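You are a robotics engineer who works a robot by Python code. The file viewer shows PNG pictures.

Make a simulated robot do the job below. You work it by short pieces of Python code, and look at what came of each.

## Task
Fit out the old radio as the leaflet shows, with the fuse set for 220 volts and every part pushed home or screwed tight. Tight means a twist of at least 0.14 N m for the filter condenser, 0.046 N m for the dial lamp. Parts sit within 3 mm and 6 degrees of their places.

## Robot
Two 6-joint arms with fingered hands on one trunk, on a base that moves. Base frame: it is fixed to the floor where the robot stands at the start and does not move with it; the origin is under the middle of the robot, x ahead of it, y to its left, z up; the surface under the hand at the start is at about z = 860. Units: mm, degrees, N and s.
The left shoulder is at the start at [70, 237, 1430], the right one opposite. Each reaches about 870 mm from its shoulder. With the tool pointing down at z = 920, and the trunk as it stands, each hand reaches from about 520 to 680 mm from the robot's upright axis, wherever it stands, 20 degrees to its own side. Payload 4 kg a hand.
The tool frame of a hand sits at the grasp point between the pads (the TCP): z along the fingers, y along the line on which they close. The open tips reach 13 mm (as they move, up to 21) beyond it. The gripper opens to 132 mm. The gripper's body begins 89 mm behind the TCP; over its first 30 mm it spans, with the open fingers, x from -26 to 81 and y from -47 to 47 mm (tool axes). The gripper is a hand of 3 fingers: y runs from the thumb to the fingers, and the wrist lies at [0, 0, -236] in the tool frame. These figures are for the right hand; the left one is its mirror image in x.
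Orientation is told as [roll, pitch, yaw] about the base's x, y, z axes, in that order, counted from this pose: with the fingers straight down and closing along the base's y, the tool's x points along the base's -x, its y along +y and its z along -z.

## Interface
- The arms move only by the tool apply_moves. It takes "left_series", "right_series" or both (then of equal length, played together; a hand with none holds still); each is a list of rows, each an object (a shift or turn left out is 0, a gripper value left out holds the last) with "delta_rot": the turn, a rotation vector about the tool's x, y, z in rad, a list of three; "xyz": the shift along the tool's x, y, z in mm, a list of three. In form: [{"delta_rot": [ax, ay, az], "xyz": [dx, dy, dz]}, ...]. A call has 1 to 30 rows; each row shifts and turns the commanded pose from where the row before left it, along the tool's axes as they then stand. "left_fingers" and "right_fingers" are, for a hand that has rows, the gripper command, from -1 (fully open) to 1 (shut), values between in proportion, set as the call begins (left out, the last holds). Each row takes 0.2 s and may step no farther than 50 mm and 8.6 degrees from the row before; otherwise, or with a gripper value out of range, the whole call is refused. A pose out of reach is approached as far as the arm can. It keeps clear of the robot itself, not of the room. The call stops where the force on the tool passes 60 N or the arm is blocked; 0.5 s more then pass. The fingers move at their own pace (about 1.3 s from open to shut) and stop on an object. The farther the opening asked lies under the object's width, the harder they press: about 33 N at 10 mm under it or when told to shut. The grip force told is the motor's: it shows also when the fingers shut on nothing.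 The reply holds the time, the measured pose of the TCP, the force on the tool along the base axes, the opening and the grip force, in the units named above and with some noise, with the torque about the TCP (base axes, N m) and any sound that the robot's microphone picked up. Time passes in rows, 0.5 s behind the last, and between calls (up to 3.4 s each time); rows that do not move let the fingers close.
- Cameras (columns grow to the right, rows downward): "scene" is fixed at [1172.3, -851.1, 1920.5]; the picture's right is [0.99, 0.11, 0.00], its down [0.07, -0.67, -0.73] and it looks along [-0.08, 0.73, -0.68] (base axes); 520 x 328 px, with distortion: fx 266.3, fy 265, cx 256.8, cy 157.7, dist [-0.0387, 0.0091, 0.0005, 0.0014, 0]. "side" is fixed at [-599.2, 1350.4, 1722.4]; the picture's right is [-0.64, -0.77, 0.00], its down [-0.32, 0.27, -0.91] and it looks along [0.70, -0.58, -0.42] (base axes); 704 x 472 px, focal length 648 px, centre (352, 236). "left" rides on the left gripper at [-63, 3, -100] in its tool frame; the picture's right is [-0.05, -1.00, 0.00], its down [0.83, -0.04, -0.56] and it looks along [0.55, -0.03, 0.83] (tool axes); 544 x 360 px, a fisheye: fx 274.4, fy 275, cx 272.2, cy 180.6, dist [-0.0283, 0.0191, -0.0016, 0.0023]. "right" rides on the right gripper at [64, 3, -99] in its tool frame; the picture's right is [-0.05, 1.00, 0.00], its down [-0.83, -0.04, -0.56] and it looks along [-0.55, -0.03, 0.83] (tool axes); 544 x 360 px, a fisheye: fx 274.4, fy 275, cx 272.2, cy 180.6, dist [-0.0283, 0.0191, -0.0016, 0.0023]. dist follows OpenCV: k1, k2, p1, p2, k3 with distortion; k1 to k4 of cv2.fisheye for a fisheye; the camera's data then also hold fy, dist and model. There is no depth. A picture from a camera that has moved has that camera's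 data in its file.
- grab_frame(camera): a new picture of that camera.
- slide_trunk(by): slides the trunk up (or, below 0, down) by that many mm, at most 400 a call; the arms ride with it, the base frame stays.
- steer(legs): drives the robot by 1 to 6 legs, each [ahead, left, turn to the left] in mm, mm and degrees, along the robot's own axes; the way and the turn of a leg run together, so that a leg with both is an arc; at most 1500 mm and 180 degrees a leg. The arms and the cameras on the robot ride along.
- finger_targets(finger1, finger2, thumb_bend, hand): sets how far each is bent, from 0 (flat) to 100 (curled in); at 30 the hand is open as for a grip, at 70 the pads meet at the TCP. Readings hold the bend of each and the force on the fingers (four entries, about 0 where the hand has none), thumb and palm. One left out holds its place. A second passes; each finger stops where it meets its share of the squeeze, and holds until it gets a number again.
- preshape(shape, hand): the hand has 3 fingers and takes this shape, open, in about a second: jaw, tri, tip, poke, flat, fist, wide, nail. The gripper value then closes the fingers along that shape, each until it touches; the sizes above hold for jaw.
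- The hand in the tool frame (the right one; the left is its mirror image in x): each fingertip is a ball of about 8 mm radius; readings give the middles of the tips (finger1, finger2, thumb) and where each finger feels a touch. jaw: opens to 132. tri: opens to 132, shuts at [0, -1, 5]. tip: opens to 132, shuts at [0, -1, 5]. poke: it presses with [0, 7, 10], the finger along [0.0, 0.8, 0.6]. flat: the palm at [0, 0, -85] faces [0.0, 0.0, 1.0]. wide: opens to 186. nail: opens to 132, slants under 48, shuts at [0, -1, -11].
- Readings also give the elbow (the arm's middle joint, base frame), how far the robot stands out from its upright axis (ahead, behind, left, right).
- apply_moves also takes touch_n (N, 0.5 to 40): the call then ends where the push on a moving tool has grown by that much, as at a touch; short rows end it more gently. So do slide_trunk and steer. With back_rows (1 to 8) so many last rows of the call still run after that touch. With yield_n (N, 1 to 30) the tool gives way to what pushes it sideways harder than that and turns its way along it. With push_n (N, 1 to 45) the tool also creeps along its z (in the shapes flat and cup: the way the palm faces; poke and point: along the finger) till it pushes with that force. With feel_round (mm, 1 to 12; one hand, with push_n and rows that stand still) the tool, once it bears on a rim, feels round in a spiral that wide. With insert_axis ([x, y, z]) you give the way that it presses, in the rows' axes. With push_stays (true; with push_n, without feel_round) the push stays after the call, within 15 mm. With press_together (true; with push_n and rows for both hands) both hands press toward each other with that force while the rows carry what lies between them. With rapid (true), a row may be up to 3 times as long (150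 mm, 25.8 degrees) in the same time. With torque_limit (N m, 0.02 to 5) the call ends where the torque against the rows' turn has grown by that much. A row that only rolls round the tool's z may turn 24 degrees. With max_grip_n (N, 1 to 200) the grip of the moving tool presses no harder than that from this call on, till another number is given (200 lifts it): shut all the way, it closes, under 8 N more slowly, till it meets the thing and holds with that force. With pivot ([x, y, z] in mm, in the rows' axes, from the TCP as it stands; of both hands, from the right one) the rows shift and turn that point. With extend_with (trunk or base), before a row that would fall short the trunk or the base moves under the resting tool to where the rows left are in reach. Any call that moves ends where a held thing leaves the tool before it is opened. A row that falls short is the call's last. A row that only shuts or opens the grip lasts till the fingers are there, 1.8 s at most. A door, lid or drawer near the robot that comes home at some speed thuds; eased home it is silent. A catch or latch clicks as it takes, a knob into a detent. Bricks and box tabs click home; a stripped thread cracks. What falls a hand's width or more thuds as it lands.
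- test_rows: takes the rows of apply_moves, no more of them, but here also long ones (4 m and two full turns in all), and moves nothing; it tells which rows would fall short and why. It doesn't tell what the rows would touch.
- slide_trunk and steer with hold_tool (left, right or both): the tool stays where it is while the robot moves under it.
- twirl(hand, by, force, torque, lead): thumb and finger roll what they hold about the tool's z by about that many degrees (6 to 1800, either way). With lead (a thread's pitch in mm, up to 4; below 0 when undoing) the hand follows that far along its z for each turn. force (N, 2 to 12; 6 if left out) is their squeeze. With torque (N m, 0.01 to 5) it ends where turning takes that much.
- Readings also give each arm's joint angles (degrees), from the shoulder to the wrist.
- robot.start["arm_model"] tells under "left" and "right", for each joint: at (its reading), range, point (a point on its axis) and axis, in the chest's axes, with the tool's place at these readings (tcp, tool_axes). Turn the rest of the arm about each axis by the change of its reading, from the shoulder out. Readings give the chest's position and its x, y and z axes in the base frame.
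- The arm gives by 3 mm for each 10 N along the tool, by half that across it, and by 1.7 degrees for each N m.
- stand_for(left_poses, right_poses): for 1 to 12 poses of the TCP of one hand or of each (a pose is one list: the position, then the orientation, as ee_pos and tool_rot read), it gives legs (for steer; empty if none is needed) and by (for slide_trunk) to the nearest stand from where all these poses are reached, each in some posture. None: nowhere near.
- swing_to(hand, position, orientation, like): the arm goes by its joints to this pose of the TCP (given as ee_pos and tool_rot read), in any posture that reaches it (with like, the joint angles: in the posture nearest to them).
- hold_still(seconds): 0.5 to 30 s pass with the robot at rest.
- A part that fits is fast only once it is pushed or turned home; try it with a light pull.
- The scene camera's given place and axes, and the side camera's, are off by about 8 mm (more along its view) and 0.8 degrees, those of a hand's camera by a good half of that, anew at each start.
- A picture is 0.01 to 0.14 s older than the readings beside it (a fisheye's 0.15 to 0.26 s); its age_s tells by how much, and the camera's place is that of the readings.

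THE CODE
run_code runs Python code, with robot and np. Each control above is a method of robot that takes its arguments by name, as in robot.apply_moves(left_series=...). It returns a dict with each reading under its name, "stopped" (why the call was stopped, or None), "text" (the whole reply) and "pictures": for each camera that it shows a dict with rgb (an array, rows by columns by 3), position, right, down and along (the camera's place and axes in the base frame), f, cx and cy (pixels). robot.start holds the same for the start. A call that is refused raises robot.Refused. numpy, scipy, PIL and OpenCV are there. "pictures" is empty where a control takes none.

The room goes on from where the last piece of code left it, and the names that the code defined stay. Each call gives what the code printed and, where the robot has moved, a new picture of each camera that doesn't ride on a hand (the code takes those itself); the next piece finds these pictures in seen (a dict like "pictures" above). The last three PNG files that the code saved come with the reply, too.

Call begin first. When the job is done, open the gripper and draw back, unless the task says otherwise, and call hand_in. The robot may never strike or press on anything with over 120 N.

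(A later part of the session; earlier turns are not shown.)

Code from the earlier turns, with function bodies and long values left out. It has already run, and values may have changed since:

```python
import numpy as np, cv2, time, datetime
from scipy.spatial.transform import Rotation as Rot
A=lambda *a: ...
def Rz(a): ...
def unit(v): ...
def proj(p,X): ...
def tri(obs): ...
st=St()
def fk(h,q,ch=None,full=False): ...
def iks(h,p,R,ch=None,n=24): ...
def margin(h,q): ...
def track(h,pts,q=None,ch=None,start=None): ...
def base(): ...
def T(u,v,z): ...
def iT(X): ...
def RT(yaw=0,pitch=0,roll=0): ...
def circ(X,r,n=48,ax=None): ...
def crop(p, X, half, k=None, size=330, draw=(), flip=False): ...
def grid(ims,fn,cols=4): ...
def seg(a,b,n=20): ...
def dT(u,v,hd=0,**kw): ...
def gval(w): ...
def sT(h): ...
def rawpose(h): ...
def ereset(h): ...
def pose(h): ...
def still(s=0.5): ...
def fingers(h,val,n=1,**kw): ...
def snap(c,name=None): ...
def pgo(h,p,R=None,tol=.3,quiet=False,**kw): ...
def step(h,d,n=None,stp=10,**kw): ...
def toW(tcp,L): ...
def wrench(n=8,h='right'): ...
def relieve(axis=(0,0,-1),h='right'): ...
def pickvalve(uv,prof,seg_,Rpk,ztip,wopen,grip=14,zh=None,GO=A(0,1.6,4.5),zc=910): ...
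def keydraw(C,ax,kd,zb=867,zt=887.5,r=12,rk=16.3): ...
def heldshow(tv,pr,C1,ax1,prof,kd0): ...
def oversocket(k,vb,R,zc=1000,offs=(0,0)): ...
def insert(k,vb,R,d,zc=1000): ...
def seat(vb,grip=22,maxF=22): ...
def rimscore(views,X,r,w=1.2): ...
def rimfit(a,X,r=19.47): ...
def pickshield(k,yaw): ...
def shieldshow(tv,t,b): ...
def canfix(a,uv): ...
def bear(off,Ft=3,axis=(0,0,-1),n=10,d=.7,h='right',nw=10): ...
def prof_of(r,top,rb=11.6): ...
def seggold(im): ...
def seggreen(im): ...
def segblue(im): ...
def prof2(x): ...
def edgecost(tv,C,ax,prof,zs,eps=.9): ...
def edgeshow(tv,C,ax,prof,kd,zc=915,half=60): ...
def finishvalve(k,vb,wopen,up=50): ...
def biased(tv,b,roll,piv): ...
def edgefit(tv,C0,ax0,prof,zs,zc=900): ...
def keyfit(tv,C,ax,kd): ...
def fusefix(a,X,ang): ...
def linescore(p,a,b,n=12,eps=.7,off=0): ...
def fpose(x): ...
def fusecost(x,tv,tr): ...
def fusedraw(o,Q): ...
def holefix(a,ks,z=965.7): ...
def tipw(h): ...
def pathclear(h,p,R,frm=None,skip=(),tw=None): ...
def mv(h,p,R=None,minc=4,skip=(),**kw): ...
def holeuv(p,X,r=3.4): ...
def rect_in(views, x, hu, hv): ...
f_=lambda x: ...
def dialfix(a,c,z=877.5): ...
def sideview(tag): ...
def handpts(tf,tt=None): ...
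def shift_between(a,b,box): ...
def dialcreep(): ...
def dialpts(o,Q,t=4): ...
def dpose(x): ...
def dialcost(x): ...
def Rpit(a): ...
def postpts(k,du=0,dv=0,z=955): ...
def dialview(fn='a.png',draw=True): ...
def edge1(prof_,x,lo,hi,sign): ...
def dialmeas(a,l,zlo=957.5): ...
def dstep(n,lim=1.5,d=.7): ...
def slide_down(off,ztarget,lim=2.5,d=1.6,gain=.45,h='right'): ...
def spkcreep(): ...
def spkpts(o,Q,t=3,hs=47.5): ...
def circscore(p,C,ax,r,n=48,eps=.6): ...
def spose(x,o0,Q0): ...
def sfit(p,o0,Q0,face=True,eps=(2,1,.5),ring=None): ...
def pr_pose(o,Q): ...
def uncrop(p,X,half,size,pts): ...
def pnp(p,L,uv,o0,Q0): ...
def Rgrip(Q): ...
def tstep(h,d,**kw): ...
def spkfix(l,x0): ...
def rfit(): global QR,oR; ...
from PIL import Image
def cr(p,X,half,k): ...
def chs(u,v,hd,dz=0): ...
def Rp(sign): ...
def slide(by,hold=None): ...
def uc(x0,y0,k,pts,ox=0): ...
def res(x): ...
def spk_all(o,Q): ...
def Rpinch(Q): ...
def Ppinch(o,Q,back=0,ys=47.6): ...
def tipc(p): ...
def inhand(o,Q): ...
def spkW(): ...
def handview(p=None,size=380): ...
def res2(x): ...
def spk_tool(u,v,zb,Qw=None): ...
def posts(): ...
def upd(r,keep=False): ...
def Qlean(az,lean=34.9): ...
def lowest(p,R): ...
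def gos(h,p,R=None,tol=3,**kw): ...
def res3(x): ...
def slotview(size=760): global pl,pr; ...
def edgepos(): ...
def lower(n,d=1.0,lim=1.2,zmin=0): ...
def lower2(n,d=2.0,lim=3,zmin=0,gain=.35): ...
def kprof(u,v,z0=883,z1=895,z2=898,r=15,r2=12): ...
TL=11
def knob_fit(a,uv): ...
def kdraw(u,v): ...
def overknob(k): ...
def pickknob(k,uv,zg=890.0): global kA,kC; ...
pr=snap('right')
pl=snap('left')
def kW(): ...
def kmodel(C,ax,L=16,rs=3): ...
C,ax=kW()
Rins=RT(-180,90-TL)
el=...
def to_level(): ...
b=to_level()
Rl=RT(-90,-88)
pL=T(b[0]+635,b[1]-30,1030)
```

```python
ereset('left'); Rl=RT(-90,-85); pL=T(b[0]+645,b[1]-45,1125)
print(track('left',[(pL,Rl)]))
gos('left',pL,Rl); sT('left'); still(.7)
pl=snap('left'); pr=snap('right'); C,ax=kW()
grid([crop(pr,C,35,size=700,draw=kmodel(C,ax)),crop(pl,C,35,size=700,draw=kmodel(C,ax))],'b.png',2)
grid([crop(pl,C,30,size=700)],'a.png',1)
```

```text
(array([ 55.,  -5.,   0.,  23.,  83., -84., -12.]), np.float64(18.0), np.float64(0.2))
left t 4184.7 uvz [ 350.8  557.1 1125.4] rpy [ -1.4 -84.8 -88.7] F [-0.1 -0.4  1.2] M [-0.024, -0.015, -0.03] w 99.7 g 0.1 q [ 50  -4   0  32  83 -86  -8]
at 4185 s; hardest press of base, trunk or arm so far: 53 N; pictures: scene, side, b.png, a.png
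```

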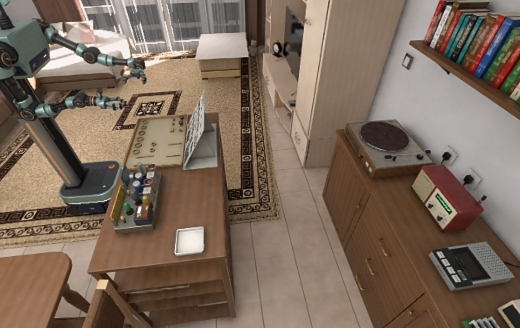

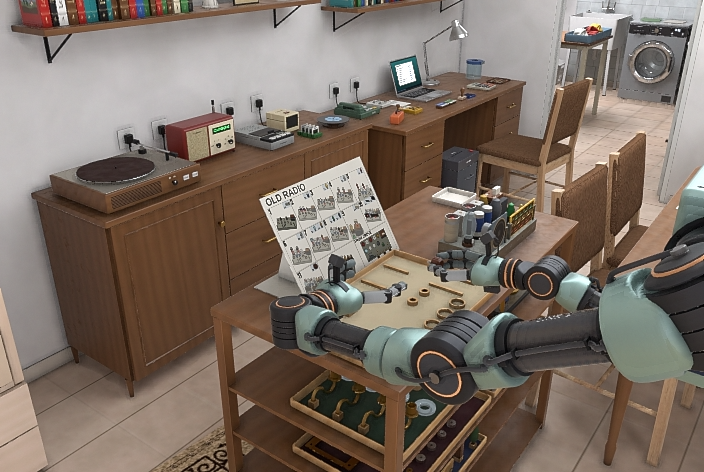

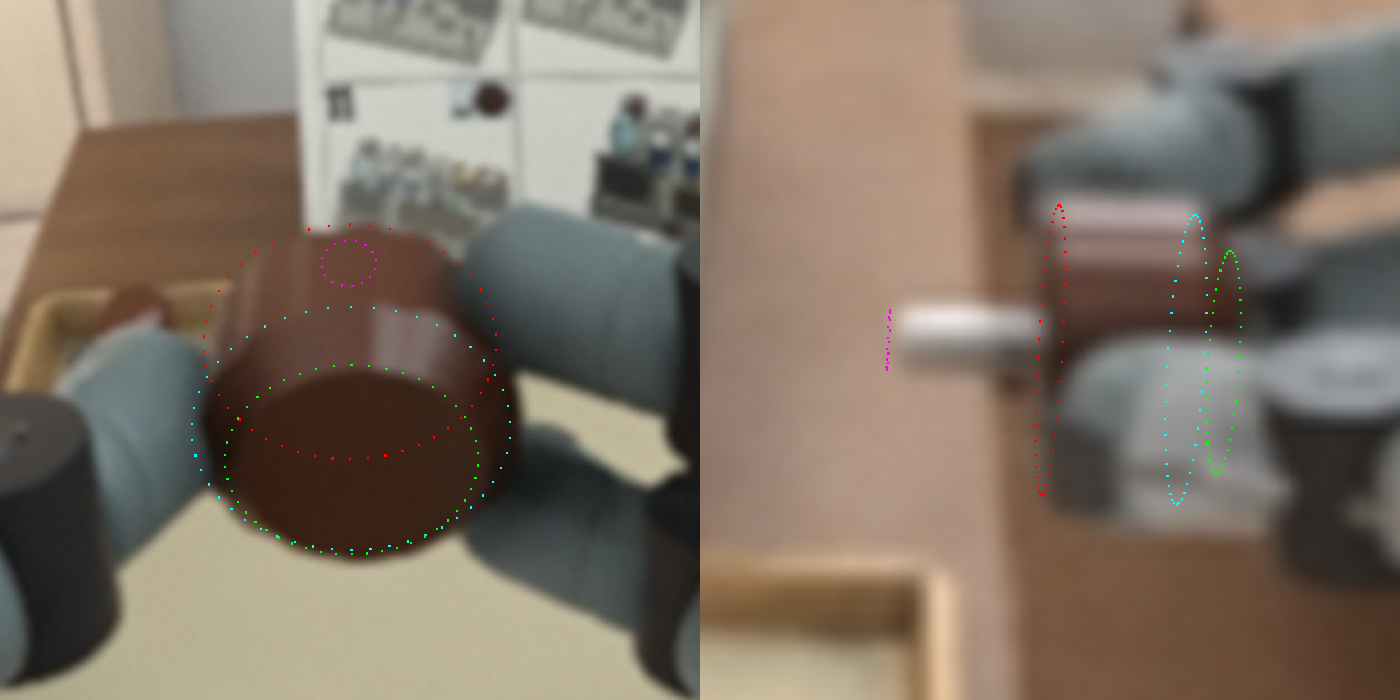

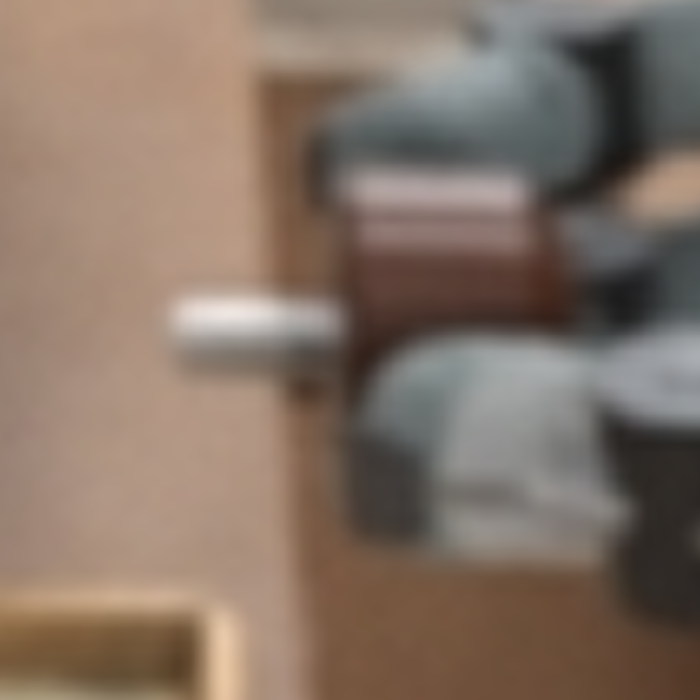

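```python
import cv2
from scipy.ndimage import map_coordinates
LS=15.0
def stemprof(p,C,ax,s0=8,s1=14):
    d=unit(C-p['position']); w=unit(np.cross(d,ax)); w=w*np.sign(w[2]); ts=np.arange(-9,9.01,.1)
    X=np.array([[C+ax*s+w*t for t in ts] for s in np.linspace(s0,s1,7)]).reshape(-1,3); uv=proj(p,X)
    im=p['rgb'].astype(float); out=np.stack([map_coordinates(im[...,c],[uv[:,1],uv[:,0]],order=3).reshape(7,-1).mean(0) for c in range(3)],1)
    return ts,out,w
def stemcen(p,C,ax,**kw):
    ts,o,w=stemprof(p,C,ax,**kw); sat=(o[:,0]-o[:,2])/(o.sum(1)+1e-6)
    bg=np.interp(ts,[-7.5,7.5],[sat[:30].mean(),sat[-30:].mean()]); g=np.clip(bg-sat,0,None); g=np.clip(g/g.max()-.3,0,.35)
    return (g*ts).sum()/g.sum(),w
def wobble(angs=(0,-85,78)):
    global kC
    C,ax=kW(); R0=pose('right')[1]; rows=[];rhs=[];ims=[]
    for a_ in angs:
        R=Rot.from_rotvec(ax*np.radians(a_)).as_matrix()@R0
        gos('right',C-R@kC,R,step=25,astep=8); pgo('right',C-R@kC,R,quiet=True); still(1)
        s=[]
        for _ in range(2):
            p=snap('left'); C1,ax1=kW(); t,w=stemcen(p,C1,ax1); s.append(t)
        tR=pose('right')[1]; e1=unit(np.cross(A(0,1,0),kA)); e2=np.cross(kA,e1)
        rows.append([w@tR@e1,w@tR@e2,1]); rhs.append(np.mean(s)); print(a_,np.round(s,2),st.r['right_joint angles'][6])
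        ims.append(crop(p,C1+ax1*8,25,size=480,draw=kmodel(C1,ax1,LS)+[seg(C1+w*(t+sg*3),C1+ax1*LS+w*(t+sg*3),8) for sg in (-1,1)]))
    x=np.linalg.lstsq(A(rows),A(rhs),rcond=None)[0]; print('tip offset (x,y), bias',x)
    gos('right',C-R0@kC,R0,step=25,astep=8); grid(ims,'b.png',3); return e1*x[0]+e2*x[1]
dtip=wobble()
```

```text
0 [1.48 1.54] 87.7
  !! right hand out of reach, approached as far as the arm can: row 10 (row 10: the arm would meet the robot's body; short by 0.0 mm and 5.0 degrees)
Traceback (most recent call last):
  File "code290", line 27, in <module>
    dtip=wobble()
  File "code290", line 18, in wobble
    gos('right',C-R@kC,R,step=25,astep=8); pgo('right',C-R@kC,R,quiet=True); still(1)
    ~~~^^^^^^^^^^^^^^^^^^^^^^^^^^^^^^^^^^
  File "code259", line 5, in gos
    if e>tol or 'out of reach' in t or 'leant' in t: raise RuntimeError('fell short by %.1f: %s'%(e,[l for l in t.split('\n') if not l.startswith(('left_','right_'))]))
                                                     ^^^^^^^^^^^^^^^^^^^^^^^^^^^^^^^^^^^^^^^^^^^^^^^^^^^^^^^^^^^^^^^^^^^^^^^^^^^^^^^^^^^^^^^^^^^^^^^^^^^^^^^^^^^^^^^^^^^
RuntimeError: fell short by 2.5: ['t: 4190.0', "right hand out of reach, approached as far as the arm can: row 10 (row 10: the arm would meet the robot's body; short by 0.0 mm and 5.0 degrees)", "right joints allow a turn about the tool's z of: [120.0, -220.0]", 'trunk travel left (down, up): [-847.0, 93.0]', 'robot x, y, heading: [-430.7, 514.1, 13.5]', 'stands out: [720.0, 264.0, 296.0, 301.0]', 'chest position: [-428.5, 512.5, 1404.9]', 'chest axes: [[0.9722, 0.2343, -0.0027], [-0.2343, 0.9722, 0.0], [0.0026, 0.0006, 1.0]]', 'hardest press of base, trunk or arm so far: 53 N']
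at 4190 s; hardest press of base, trunk or arm so far: 53 N; pictures: scene, side
```

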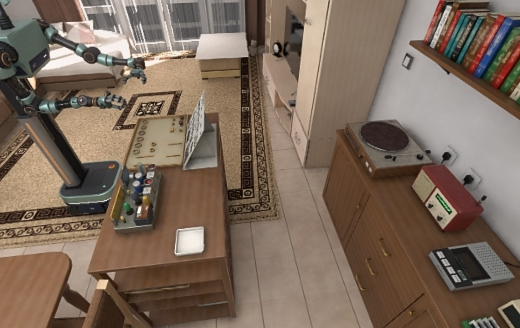

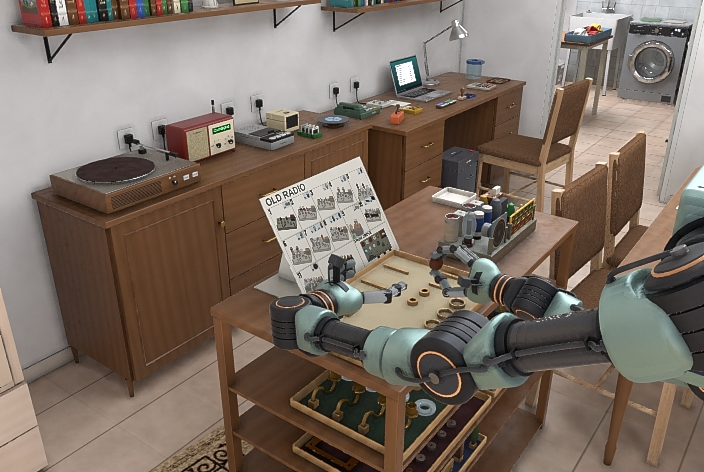

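```python
sT('right'); ereset('right')
P1=T(b[0]+610,b[1]-238,1085)
gos('right',P1,Rins,step=25,astep=6); sT('right')
def wobble(angs=(0,-88,78,-170)):
    P,R0=pose('right'); rows=[];rhs=[];ims=[]
    e1=unit(np.cross(A(0,1,0),kA)); e2=np.cross(kA,e1)
    for a_ in angs:
        R=R0@Rz(a_)
        if a_==-170: gos('right',P,R0@Rz(-50),astep=8)
        gos('right',P,R,step=25,astep=8); pgo('right',P,R,quiet=True); still(1)
        s=[]
        for _ in range(2):
            p=snap('left'); C1,ax1=kW(); t,w=stemcen(p,C1,ax1); s.append(t)
        tR=pose('right')[1]
        rows.append([w@tR@e1,w@tR@e2,1]); rhs.append(np.mean(s)); print(a_,np.round(s,2),st.r['right_joint angles'][6])
        ims.append(crop(p,C1+ax1*8,25,size=380,draw=kmodel(C1,ax1,LS)+[seg(C1+w*(t+sg*3),C1+ax1*LS+w*(t+sg*3),8) for sg in (-1,1)]))
    x=np.linalg.lstsq(A(rows),A(rhs),rcond=None)[0]; print('tip offset (x,y), bias',x,'res',A(rows)@x-A(rhs))
    gos('right',P,R0@Rz(-80),astep=8); gos('right',P,R0,step=25,astep=8); grid(ims,'b.png',4); return e1*x[0]+e2*x[1]
print(track('right',[(P1,Rins@Rz(-88))]))
dtip=wobble()
```

```text
right t 4190.0 uvz [ 316.9  366.8 1084.3] rpy [  86.9   17.8 -101.2] F [-0.1  0.2 -0.8] M [0.002, 0.01, 0.01] w 21.8 g 20.6 q [ -7 -10   0 104 -47 -12  55]
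right t 4192.7 uvz [ 315.7  364.2 1084.7] rpy [ -0.5  78.8 179.5] F [0.1 0.8 0.1] M [0.01, -0.002, -0.03] w 21.8 g 20.2 q [ -6  -1   0 110   1 -25  89]
(array([ -5.,   2.,   0., 109.,   2., -25.,   3.]), np.float64(22.6), np.float64(0.2))
0 [0.93 0.92] 88.4
-88 [3.56 3.64] 0.5
78 [0.01 0.02] 166.8
-170 [4.9  4.82] -81.7
tip offset (x,y), bias [-2.37  0.81  2.4 ] res [-0.42  0.4   0.36 -0.34]
at 4224 s; hardest press of base, trunk or arm so far: 53 N; pictures: scene, side, b.png
```

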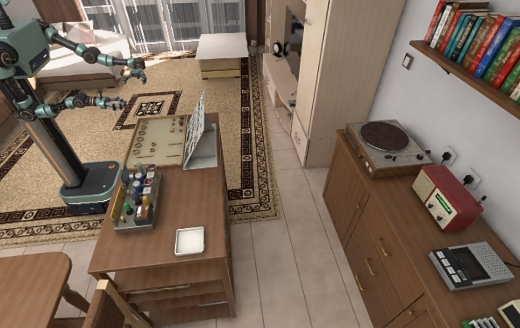

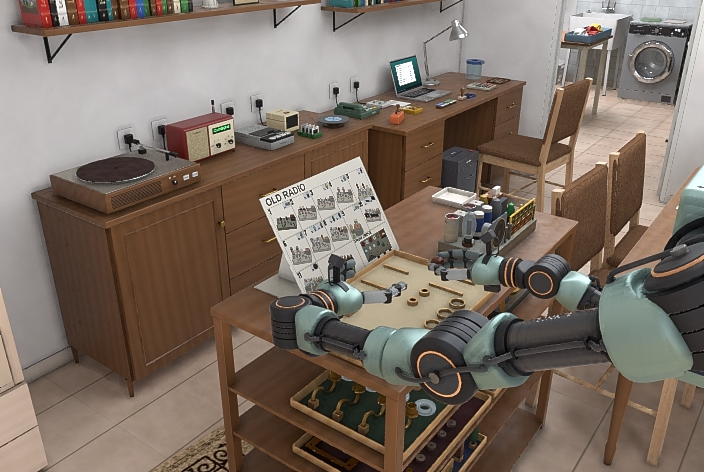

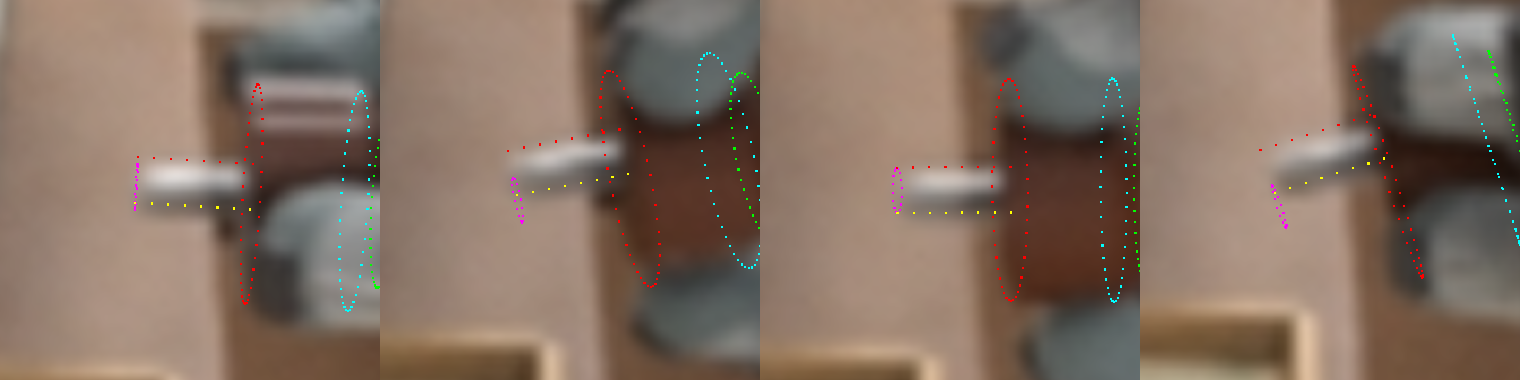

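```python
kA=unit(A(np.sin(np.radians(9.3)),0,np.cos(np.radians(9.3)))); kC=A(1.15,2.1,13.0)
def to_hole(bv):
    b=iT((*base()[:2],0))
    gos('left',T(b[0]+600,b[1]-25,1145),RT(-85,-85))
    gos('right',T(b[0]+595,b[1]-238,1112),pose('right')[1])
    dT(-298,bv); sT('right'); sT('left')
    slide(-(st.r['trunk travel left (down, up)'][1]*-1+300)); still(.5); sT('right'); sT('left')
print(st.r['trunk travel left (down, up)'])
to_hole(22)
still(.5); pl=snap('left'); pr=snap('right')
Image.fromarray(pr['rgb']).resize((1088,720),Image.LANCZOS).save('a2.png')
Image.fromarray(pl['rgb']).resize((1088,720),Image.LANCZOS).save('a1.png')
```

```text
[-847.0, 93.0]
base [-297.4  -44.3   14.4]
base uv [-299.28   28.96]
right t 4228.6 uvz [ 302.6 -199.6 1112. ] rpy [  -1.    78.7 -179.9] F [ 0.  -0.3  0. ] M [0.022, -0.036, 0.0] w 21.7 g 19.9 q [ -8  -5   0 118   0 -31  84]
left t 4228.6 uvz [ 303.3   13.  1145.2] rpy [ -0.  -85.  -84.1] F [ 0.9 -0.6  0. ] M [-0.012, 0.034, -0.02] w 99.7 g 0.1 q [ 31  -1   0  68  84 -85  10]
trunk [-640.0, 300.0] None
right t 4232.2 uvz [ 302.5 -199.1  907.5] rpy [  -0.6   78.8 -179.6] F [-0.3  0.6  0.5] M [0.015, 0.017, 0.01] w 21.7 g 20.1 q [ -8  -4   0 118   0 -31  85]
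left t 4232.2 uvz [303.7  16.2 939.6] rpy [  0.  -85.1 -84.1] F [-0.5  0.4  0.1] M [-0.01, 0.002, 0.0] w 99.7 g 0.1 q [ 31  -1   0  68  84 -85  10]
at 4233 s; hardest press of base, trunk or arm so far: 53 N; pictures: scene, side, a2.png, a1.png
```

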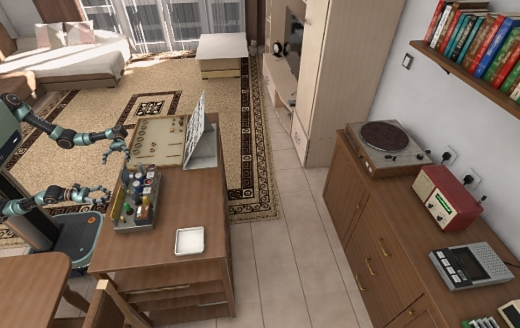

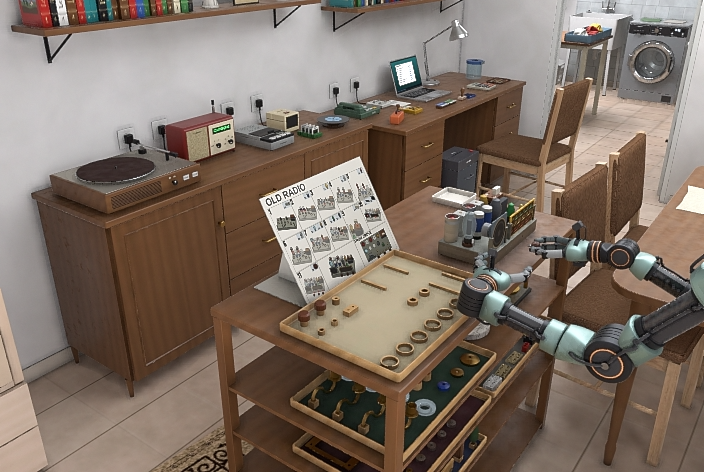

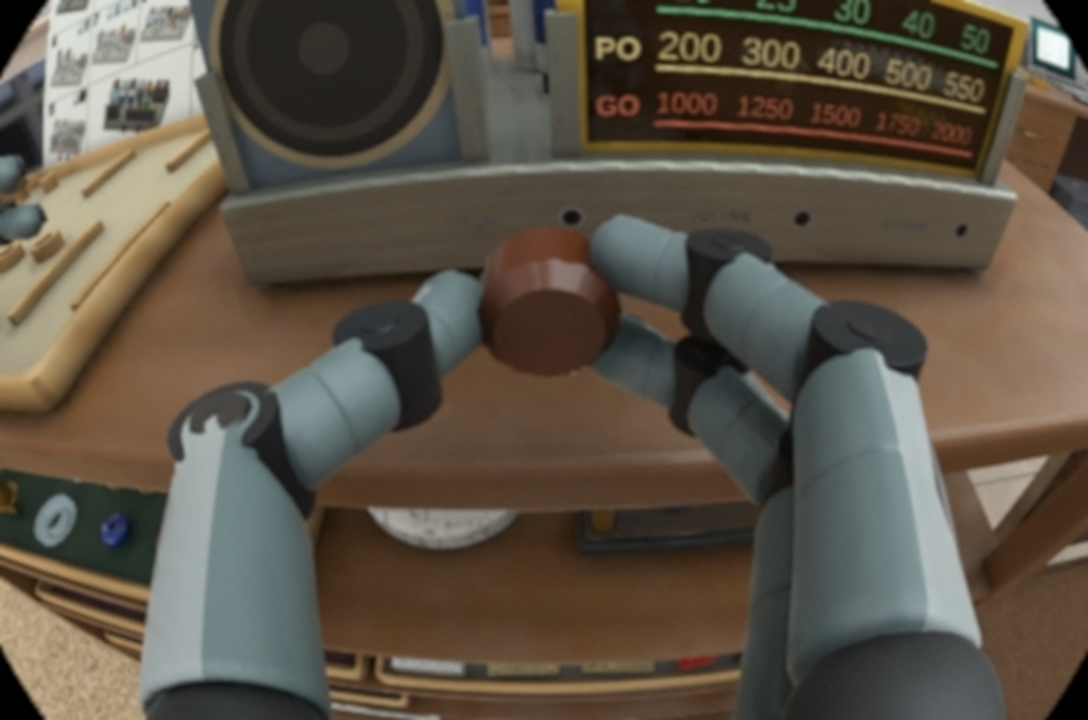

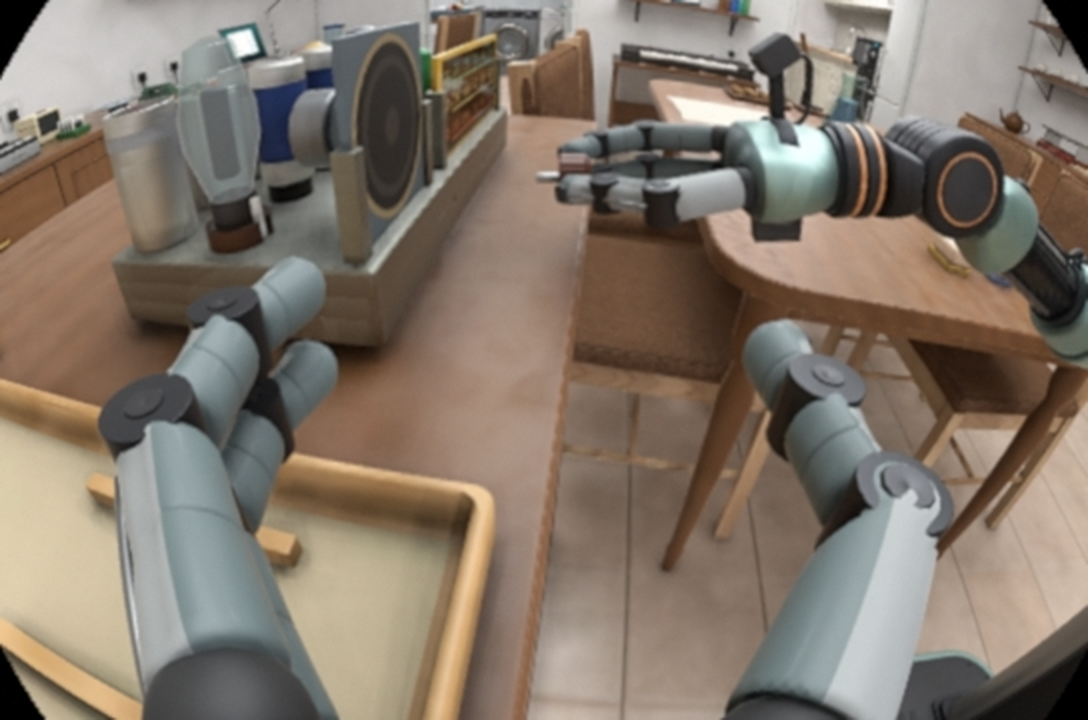

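```python
def holec(p,X,rad=6.0):
    X=A(X)
    for it in range(3):
        g=np.arange(-rad,rad+.01,.25); V,Z=np.meshgrid(g,g); P=X+V.reshape(-1,1)*T(0,1,0)+Z.reshape(-1,1)*A(0,0,1)
        uv=proj(p,P); im=p['rgb'].astype(float).sum(2)/3; I=map_coordinates(im,[uv[:,1],uv[:,0]],order=3)
        lo=np.percentile(I,3); hi=np.percentile(I,75); w=np.clip(((lo+hi)/2+(hi-lo)*.2-I)/((hi-lo)*.4),0,1)*(V.ravel()**2+Z.ravel()**2<rad**2)
        X=X+T(0,1,0)*(w@V.ravel())/w.sum()+A(0,0,1)*(w@Z.ravel())/w.sum()
    return X,np.sqrt(w.sum()*.0625/np.pi)
def Rknob():
    # tool rotation that puts the knob axis along +u, camera on top
    ax=Rins@kA; return Rot.from_rotvec(np.cross(ax,T(1,0,0))*1.0).as_matrix()@Rins
def tip_to(u,v,z,precise=True,**kw):
    R=Rknob(); p=T(u,v,z)-R@(kC+kA*LS)
    gos('right',p,R,**kw)
    if precise: pgo('right',p,R,quiet=True)
def tippos(raw=False):
    tp,tR=(rawpose if raw else pose)('right'); return iT(tp+tR@(kC+kA*LS))
def findhole(vh,offs=((345,0,892),(350,-38,890),(345,8,925),(335,0,887))):
    X=T(381,vh,884); obs=[];ims=[]
    for u,dv,z in offs:
        tip_to(u,vh+dv,z,step=15); still(.7); p=snap('right'); Xi,r_=holec(p,X); print(iT(Xi),round(r_,2))
        obs.append((p,proj(p,Xi[None])[0])); ims.append(crop(p,Xi,14,size=380,draw=[circ(Xi,3.3,24,T(1,0,0))]))
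    grid(ims,'b.png',4); return obs
obs=findhole(-208.5,offs=((335,0,889),(335,-45,889),(330,0,915),(345,-20,886)))
print(tri(obs))
```

```text
[ 381.   -208.17  885.67] 2.86
[ 381.   -206.79  884.54] 2.88
[ 381.   -218.84  885.2 ] 2.76
[ 381.   -208.21  885.61] 2.83
(array([ 399.29, -119.87,  896.55]), [8.0, 2.5, 8.6, 2.6])
at 4245 s; hardest press of base, trunk or arm so far: 53 N; pictures: scene, side, b.png
```

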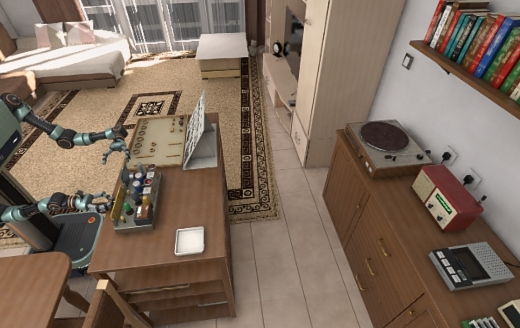

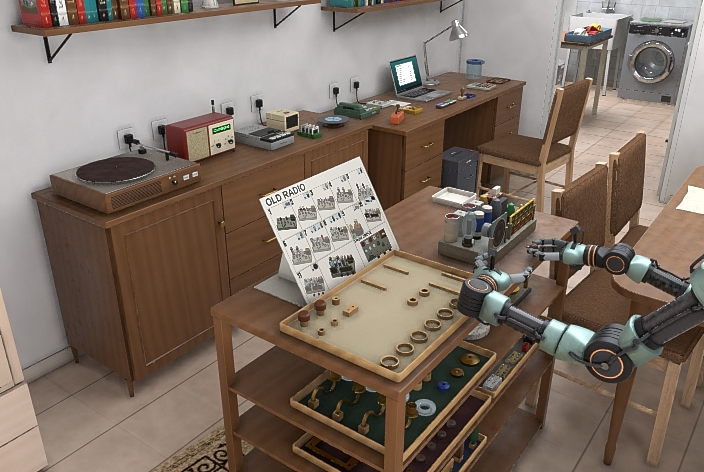

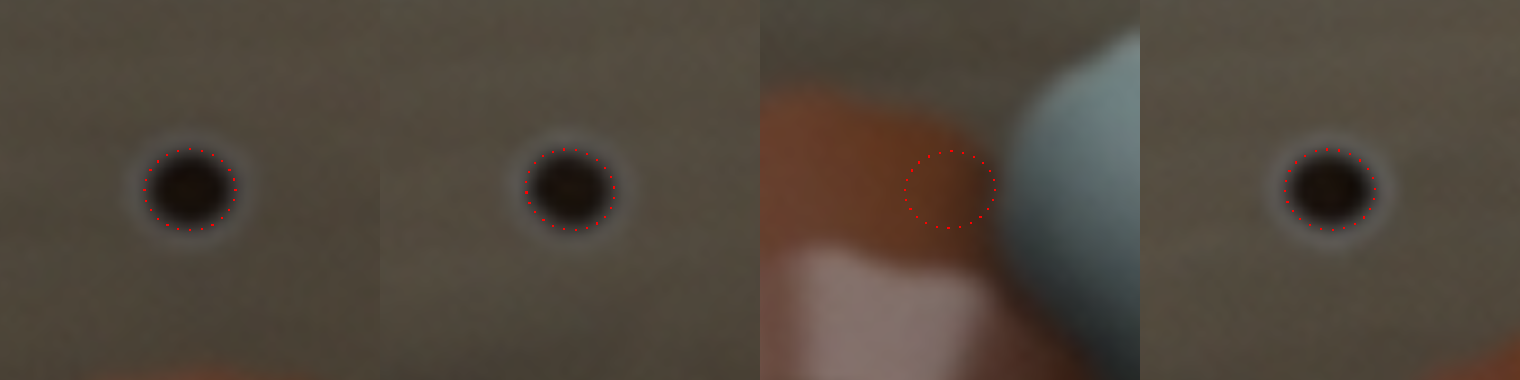

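```python
print(iT(tri([obs[0],obs[1],obs[3]])[0]),tri([obs[0],obs[1],obs[3]])[1])
pL=T(295,-25,932); RL_=RT(-78,-88); print(track('left',[(pL,RL_)]),pathclear('left',pL,RL_))
gos('left',pL,RL_); sT('left')
tip_to(345,-208.2,886); tip_to(371,-208.2,885.3,step=5); still(1)
pl=snap('left'); pr=snap('right'); C,ax=kW(); H=T(381,-208.2,885.3)
grid([crop(pl,H-T(8,0,0),22,size=760),crop(pl,H-T(8,0,0),22,size=760,draw=kmodel(C,ax,LS)+[circ(H,3.3,24,T(1,0,0))])],'b.png',2)
Image.fromarray(pl['rgb']).resize((1088,720),Image.LANCZOS).save('a1.png')
```

```text
[ 376.34 -208.47  887.45] [0.6, 1.0, 0.9]
(array([ 25.,  -9.,   0.,  73.,  78., -76.,   9.]), np.float64(14.4), np.float64(0.0)) (22.0, 'rimR')
left t 4246.2 uvz [295.2 -25.2 932.1] rpy [ -0.8 -87.9 -77.2] F [0.  0.2 0. ] M [-0.015, -0.017, 0.02] w 99.7 g 0.1 q [ 24  -7   0  75  80 -77  10]
at 4251 s; hardest press of base, trunk or arm so far: 53 N; pictures: scene, side, b.png, a1.png
```

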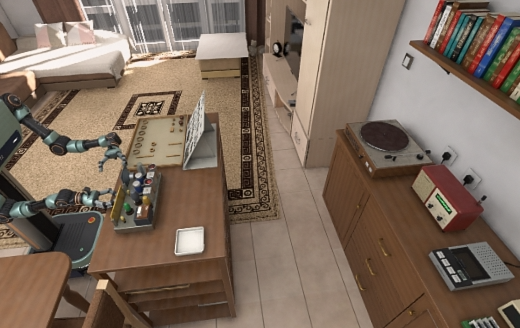

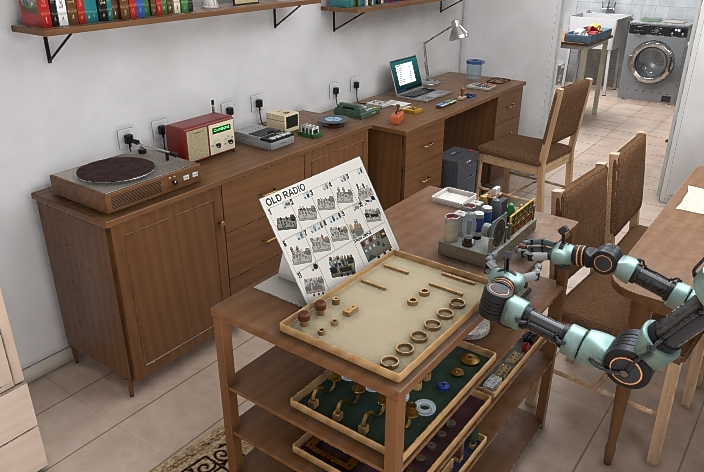

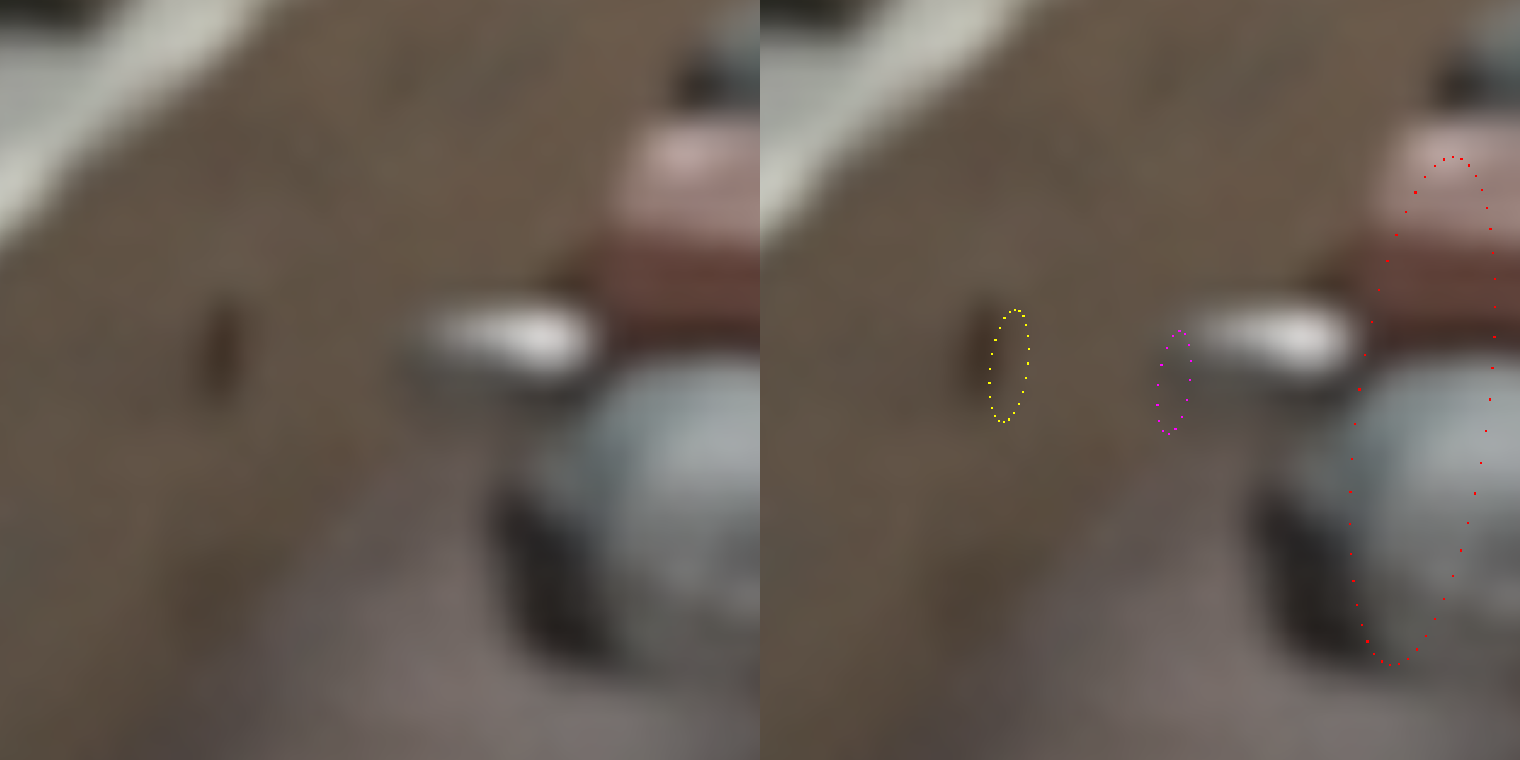

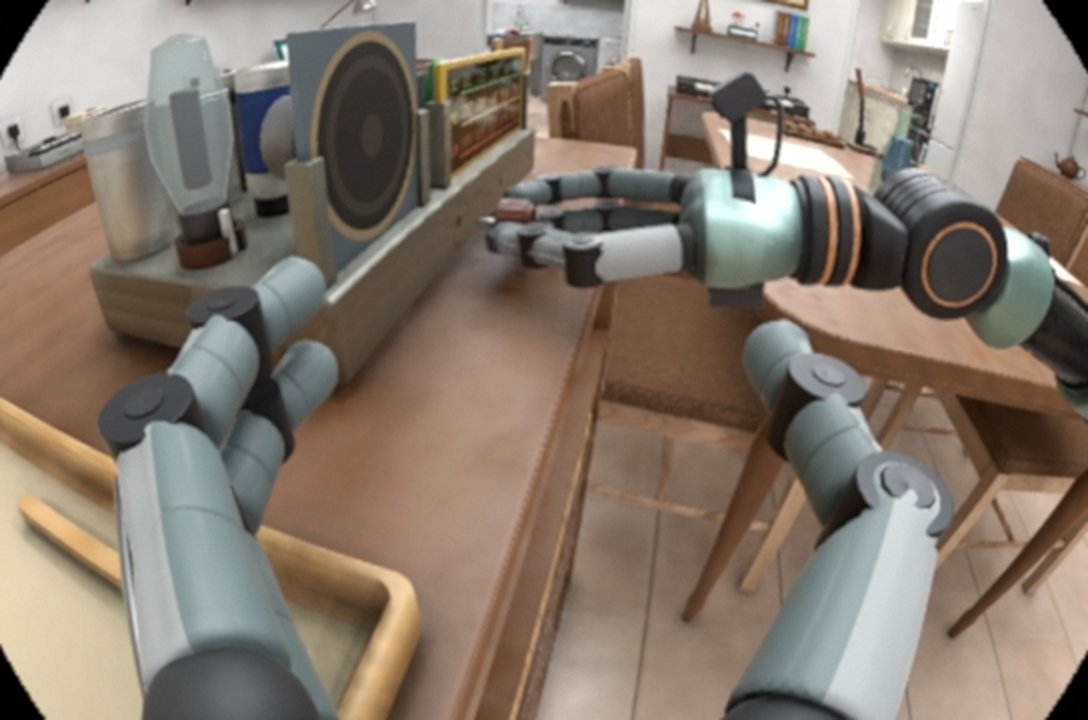

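```python
def adv(n,d=.8,lim=1.5,umax=999,gain=0):
    lat=A(0,0)
    for i in range(n):
        r=step('right',(d,lat[0],lat[1])); t=r['text']; r=still(.5); F=iT(r['right_mean force'])-Fk; e=tippos(True)
        print(e.round(1),F.round(1),r['right_finger forces'])
        lat=np.clip(np.where(abs(F[1:])>.6,F[1:]*gain,0),-.4,.4)
        if 'heard' in t+r['text']: return 'snap'
        if np.linalg.norm(F)>lim: return 'force'
        if e[0]>umax: return 'deep'
tip_to(377,-208.2,884.7,step=3); Fk=wrench(3)[0]; print(Fk)
print(adv(14,umax=386))
pl=snap('left'); pr=snap('right'); C,ax=kW()
grid([crop(pl,H-T(8,0,0),22,size=760),crop(pr,C,35,size=760,draw=kmodel(C,ax,LS))],'b.png',2)
```

```text
[-0.08  0.02 -0.18]
[ 377.7 -207.2  884.2] [ 0.2 -0.  -0.2] [11.3, 10.9, 0.0, 0.1, 18.3, 0.1]
[ 379.6 -208.   883.6] [0.2 0.6 0. ] [11.3, 10.9, 0.0, 0.0, 18.4, 0.0]
[ 379.9 -207.4  883.8] [0.  0.2 0.1] [11.3, 10.9, 0.0, 0.0, 18.5, 0.0]
[ 379.6 -206.8  885.3] [-0.1 -0.5  0.1] [11.3, 11.0, 0.0, 0.0, 18.3, 0.1]
[ 382.5 -208.3  884.5] [-0.1 -0.5  0.3] [11.3, 10.8, 0.0, 0.0, 18.5, 0.0]
[ 382.6 -208.2  884.5] [ 0.3 -0.2 -0.1] [11.3, 10.9, 0.0, 0.1, 18.3, 0.0]
[ 382.5 -208.2  884.8] [-0.5  0.1  0.1] [11.3, 10.9, 0.0, 0.0, 18.4, 0.0]
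[ 384.2 -207.5  884.9] [-0.5  0.4  0.3] [11.7, 10.9, 0.1, 0.0, 18.5, 0.1]
[ 384.2 -207.5  884.8] [-0.6 -0.4  1.2] [11.9, 10.9, 0.0, 0.1, 18.3, 0.0]
[ 384.6 -208.4  884.2] [-0.8 -0.3  1. ] [12.1, 11.0, 0.1, 0.0, 18.5, 0.0]
[ 386.1 -207.5  885. ] [-0.2 -0.4  1.5] [12.4, 10.9, 0.0, 0.0, 18.5, 0.0]
force
at 4266 s; hardest press of base, trunk or arm so far: 53 N; pictures: scene, side, b.png
```

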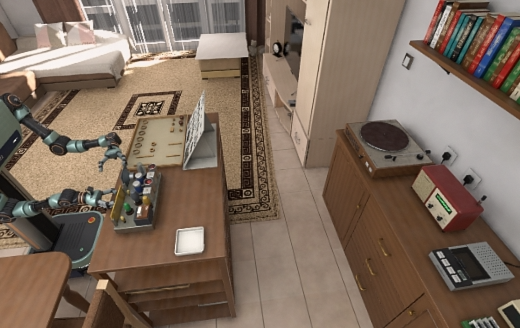

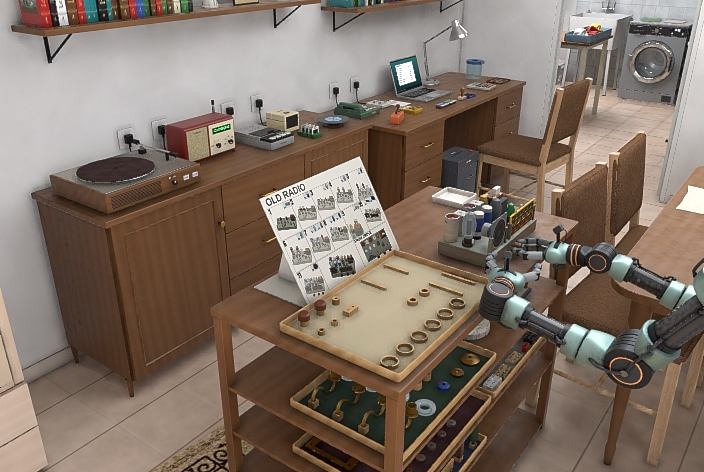

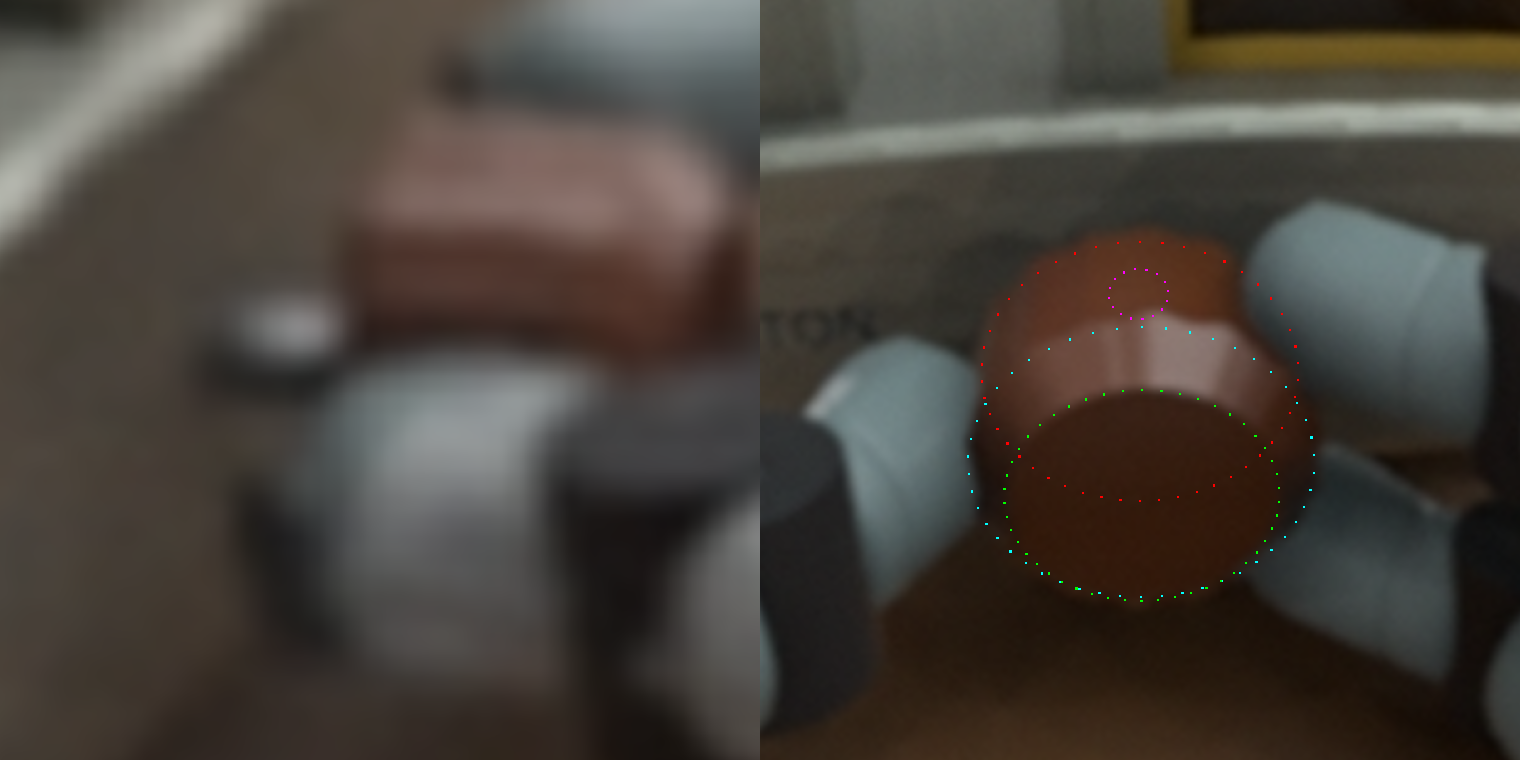

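```python
print(adv(20,d=.8,lim=9,umax=399,gain=.3))
pl=snap('left'); pr=snap('right'); C,ax=kW()
grid([crop(pl,H-T(8,0,0),22,size=760),crop(pr,C,35,size=760,draw=kmodel(C,ax,LS))],'b.png',2); print(st.r['right_touch'])
```

```text
[ 386.6 -207.4  884.9] [-1.4 -0.7  2.5] [12.8, 11.0, 0.0, 0.0, 18.5, 0.0]
[ 387.3 -208.   885. ] [-1.  -1.3  1.2] [12.4, 11.2, 0.0, 0.1, 18.2, 0.1]
[ 387.8 -207.7  885.1] [-0.6  0.2  0.3] [11.8, 10.9, 0.0, 0.0, 18.8, 0.1]
[ 387.8 -207.7  885.1] [0.  0.6 0.3] [11.7, 11.0, 0.1, 0.1, 18.9, 0.0]
[ 389.3 -208.9  886.1] [-0.5  1.1 -0.3] [11.0, 10.9, 0.1, 0.1, 19.3, 0.0]
[ 389.4 -208.6  885.6] [-0.5 -0.3  0.6] [12.0, 10.9, 0.0, 0.0, 18.7, 0.0]
[ 391.2 -208.4  885.2] [-0.8 -0.3  1.5] [12.4, 11.1, 0.1, 0.0, 18.4, 0.0]
[ 391.2 -206.7  885.3] [-0.3 -1.1  0.8] [12.2, 11.3, 0.0, 0.0, 18.3, 0.0]
[ 391.4 -207.2  885.5] [ 0.2 -0.2  0.2] [11.4, 11.2, 0.1, 0.0, 18.6, 0.0]
[ 393.6 -208.   885.2] [ 0.  -0.1 -0.6] [11.4, 11.4, 0.0, 0.1, 18.6, 0.0]
[ 394.  -208.4  885.3] [-2.   1.5 -0.8] [12.3, 10.9, 0.1, 0.1, 19.8, 0.0]
[ 393.5 -208.   884.8] [-2.7  0.2  0.2] [14.2, 11.0, 0.0, 0.1, 19.3, 0.1]
[ 393.7 -208.4  884.7] [-4.9  1.2  0.4] [15.9, 10.7, 0.0, 0.1, 20.2, 0.1]
[ 393.8 -208.4  884.7] [-7.8  0.9  0.2] [18.4, 10.8, 0.1, 0.0, 20.1, 0.1]
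[ 393.8 -208.3  884.7] [-7.7  0.8  0.7] [18.6, 10.7, 0.1, 0.0, 20.0, 0.0]
[ 394.6 -209.   885.1] [-9.6  0.7  1. ] [20.0, 10.7, 0.0, 0.1, 20.5, 0.1]
force
[[11.9, 15.1, 8.2], [-8.4, 14.9, 3.3], [-0.1, -13.1, 3.3]]
at 4281 s; hardest press of base, trunk or arm so far: 53 N; pictures: scene, side, b.png
```

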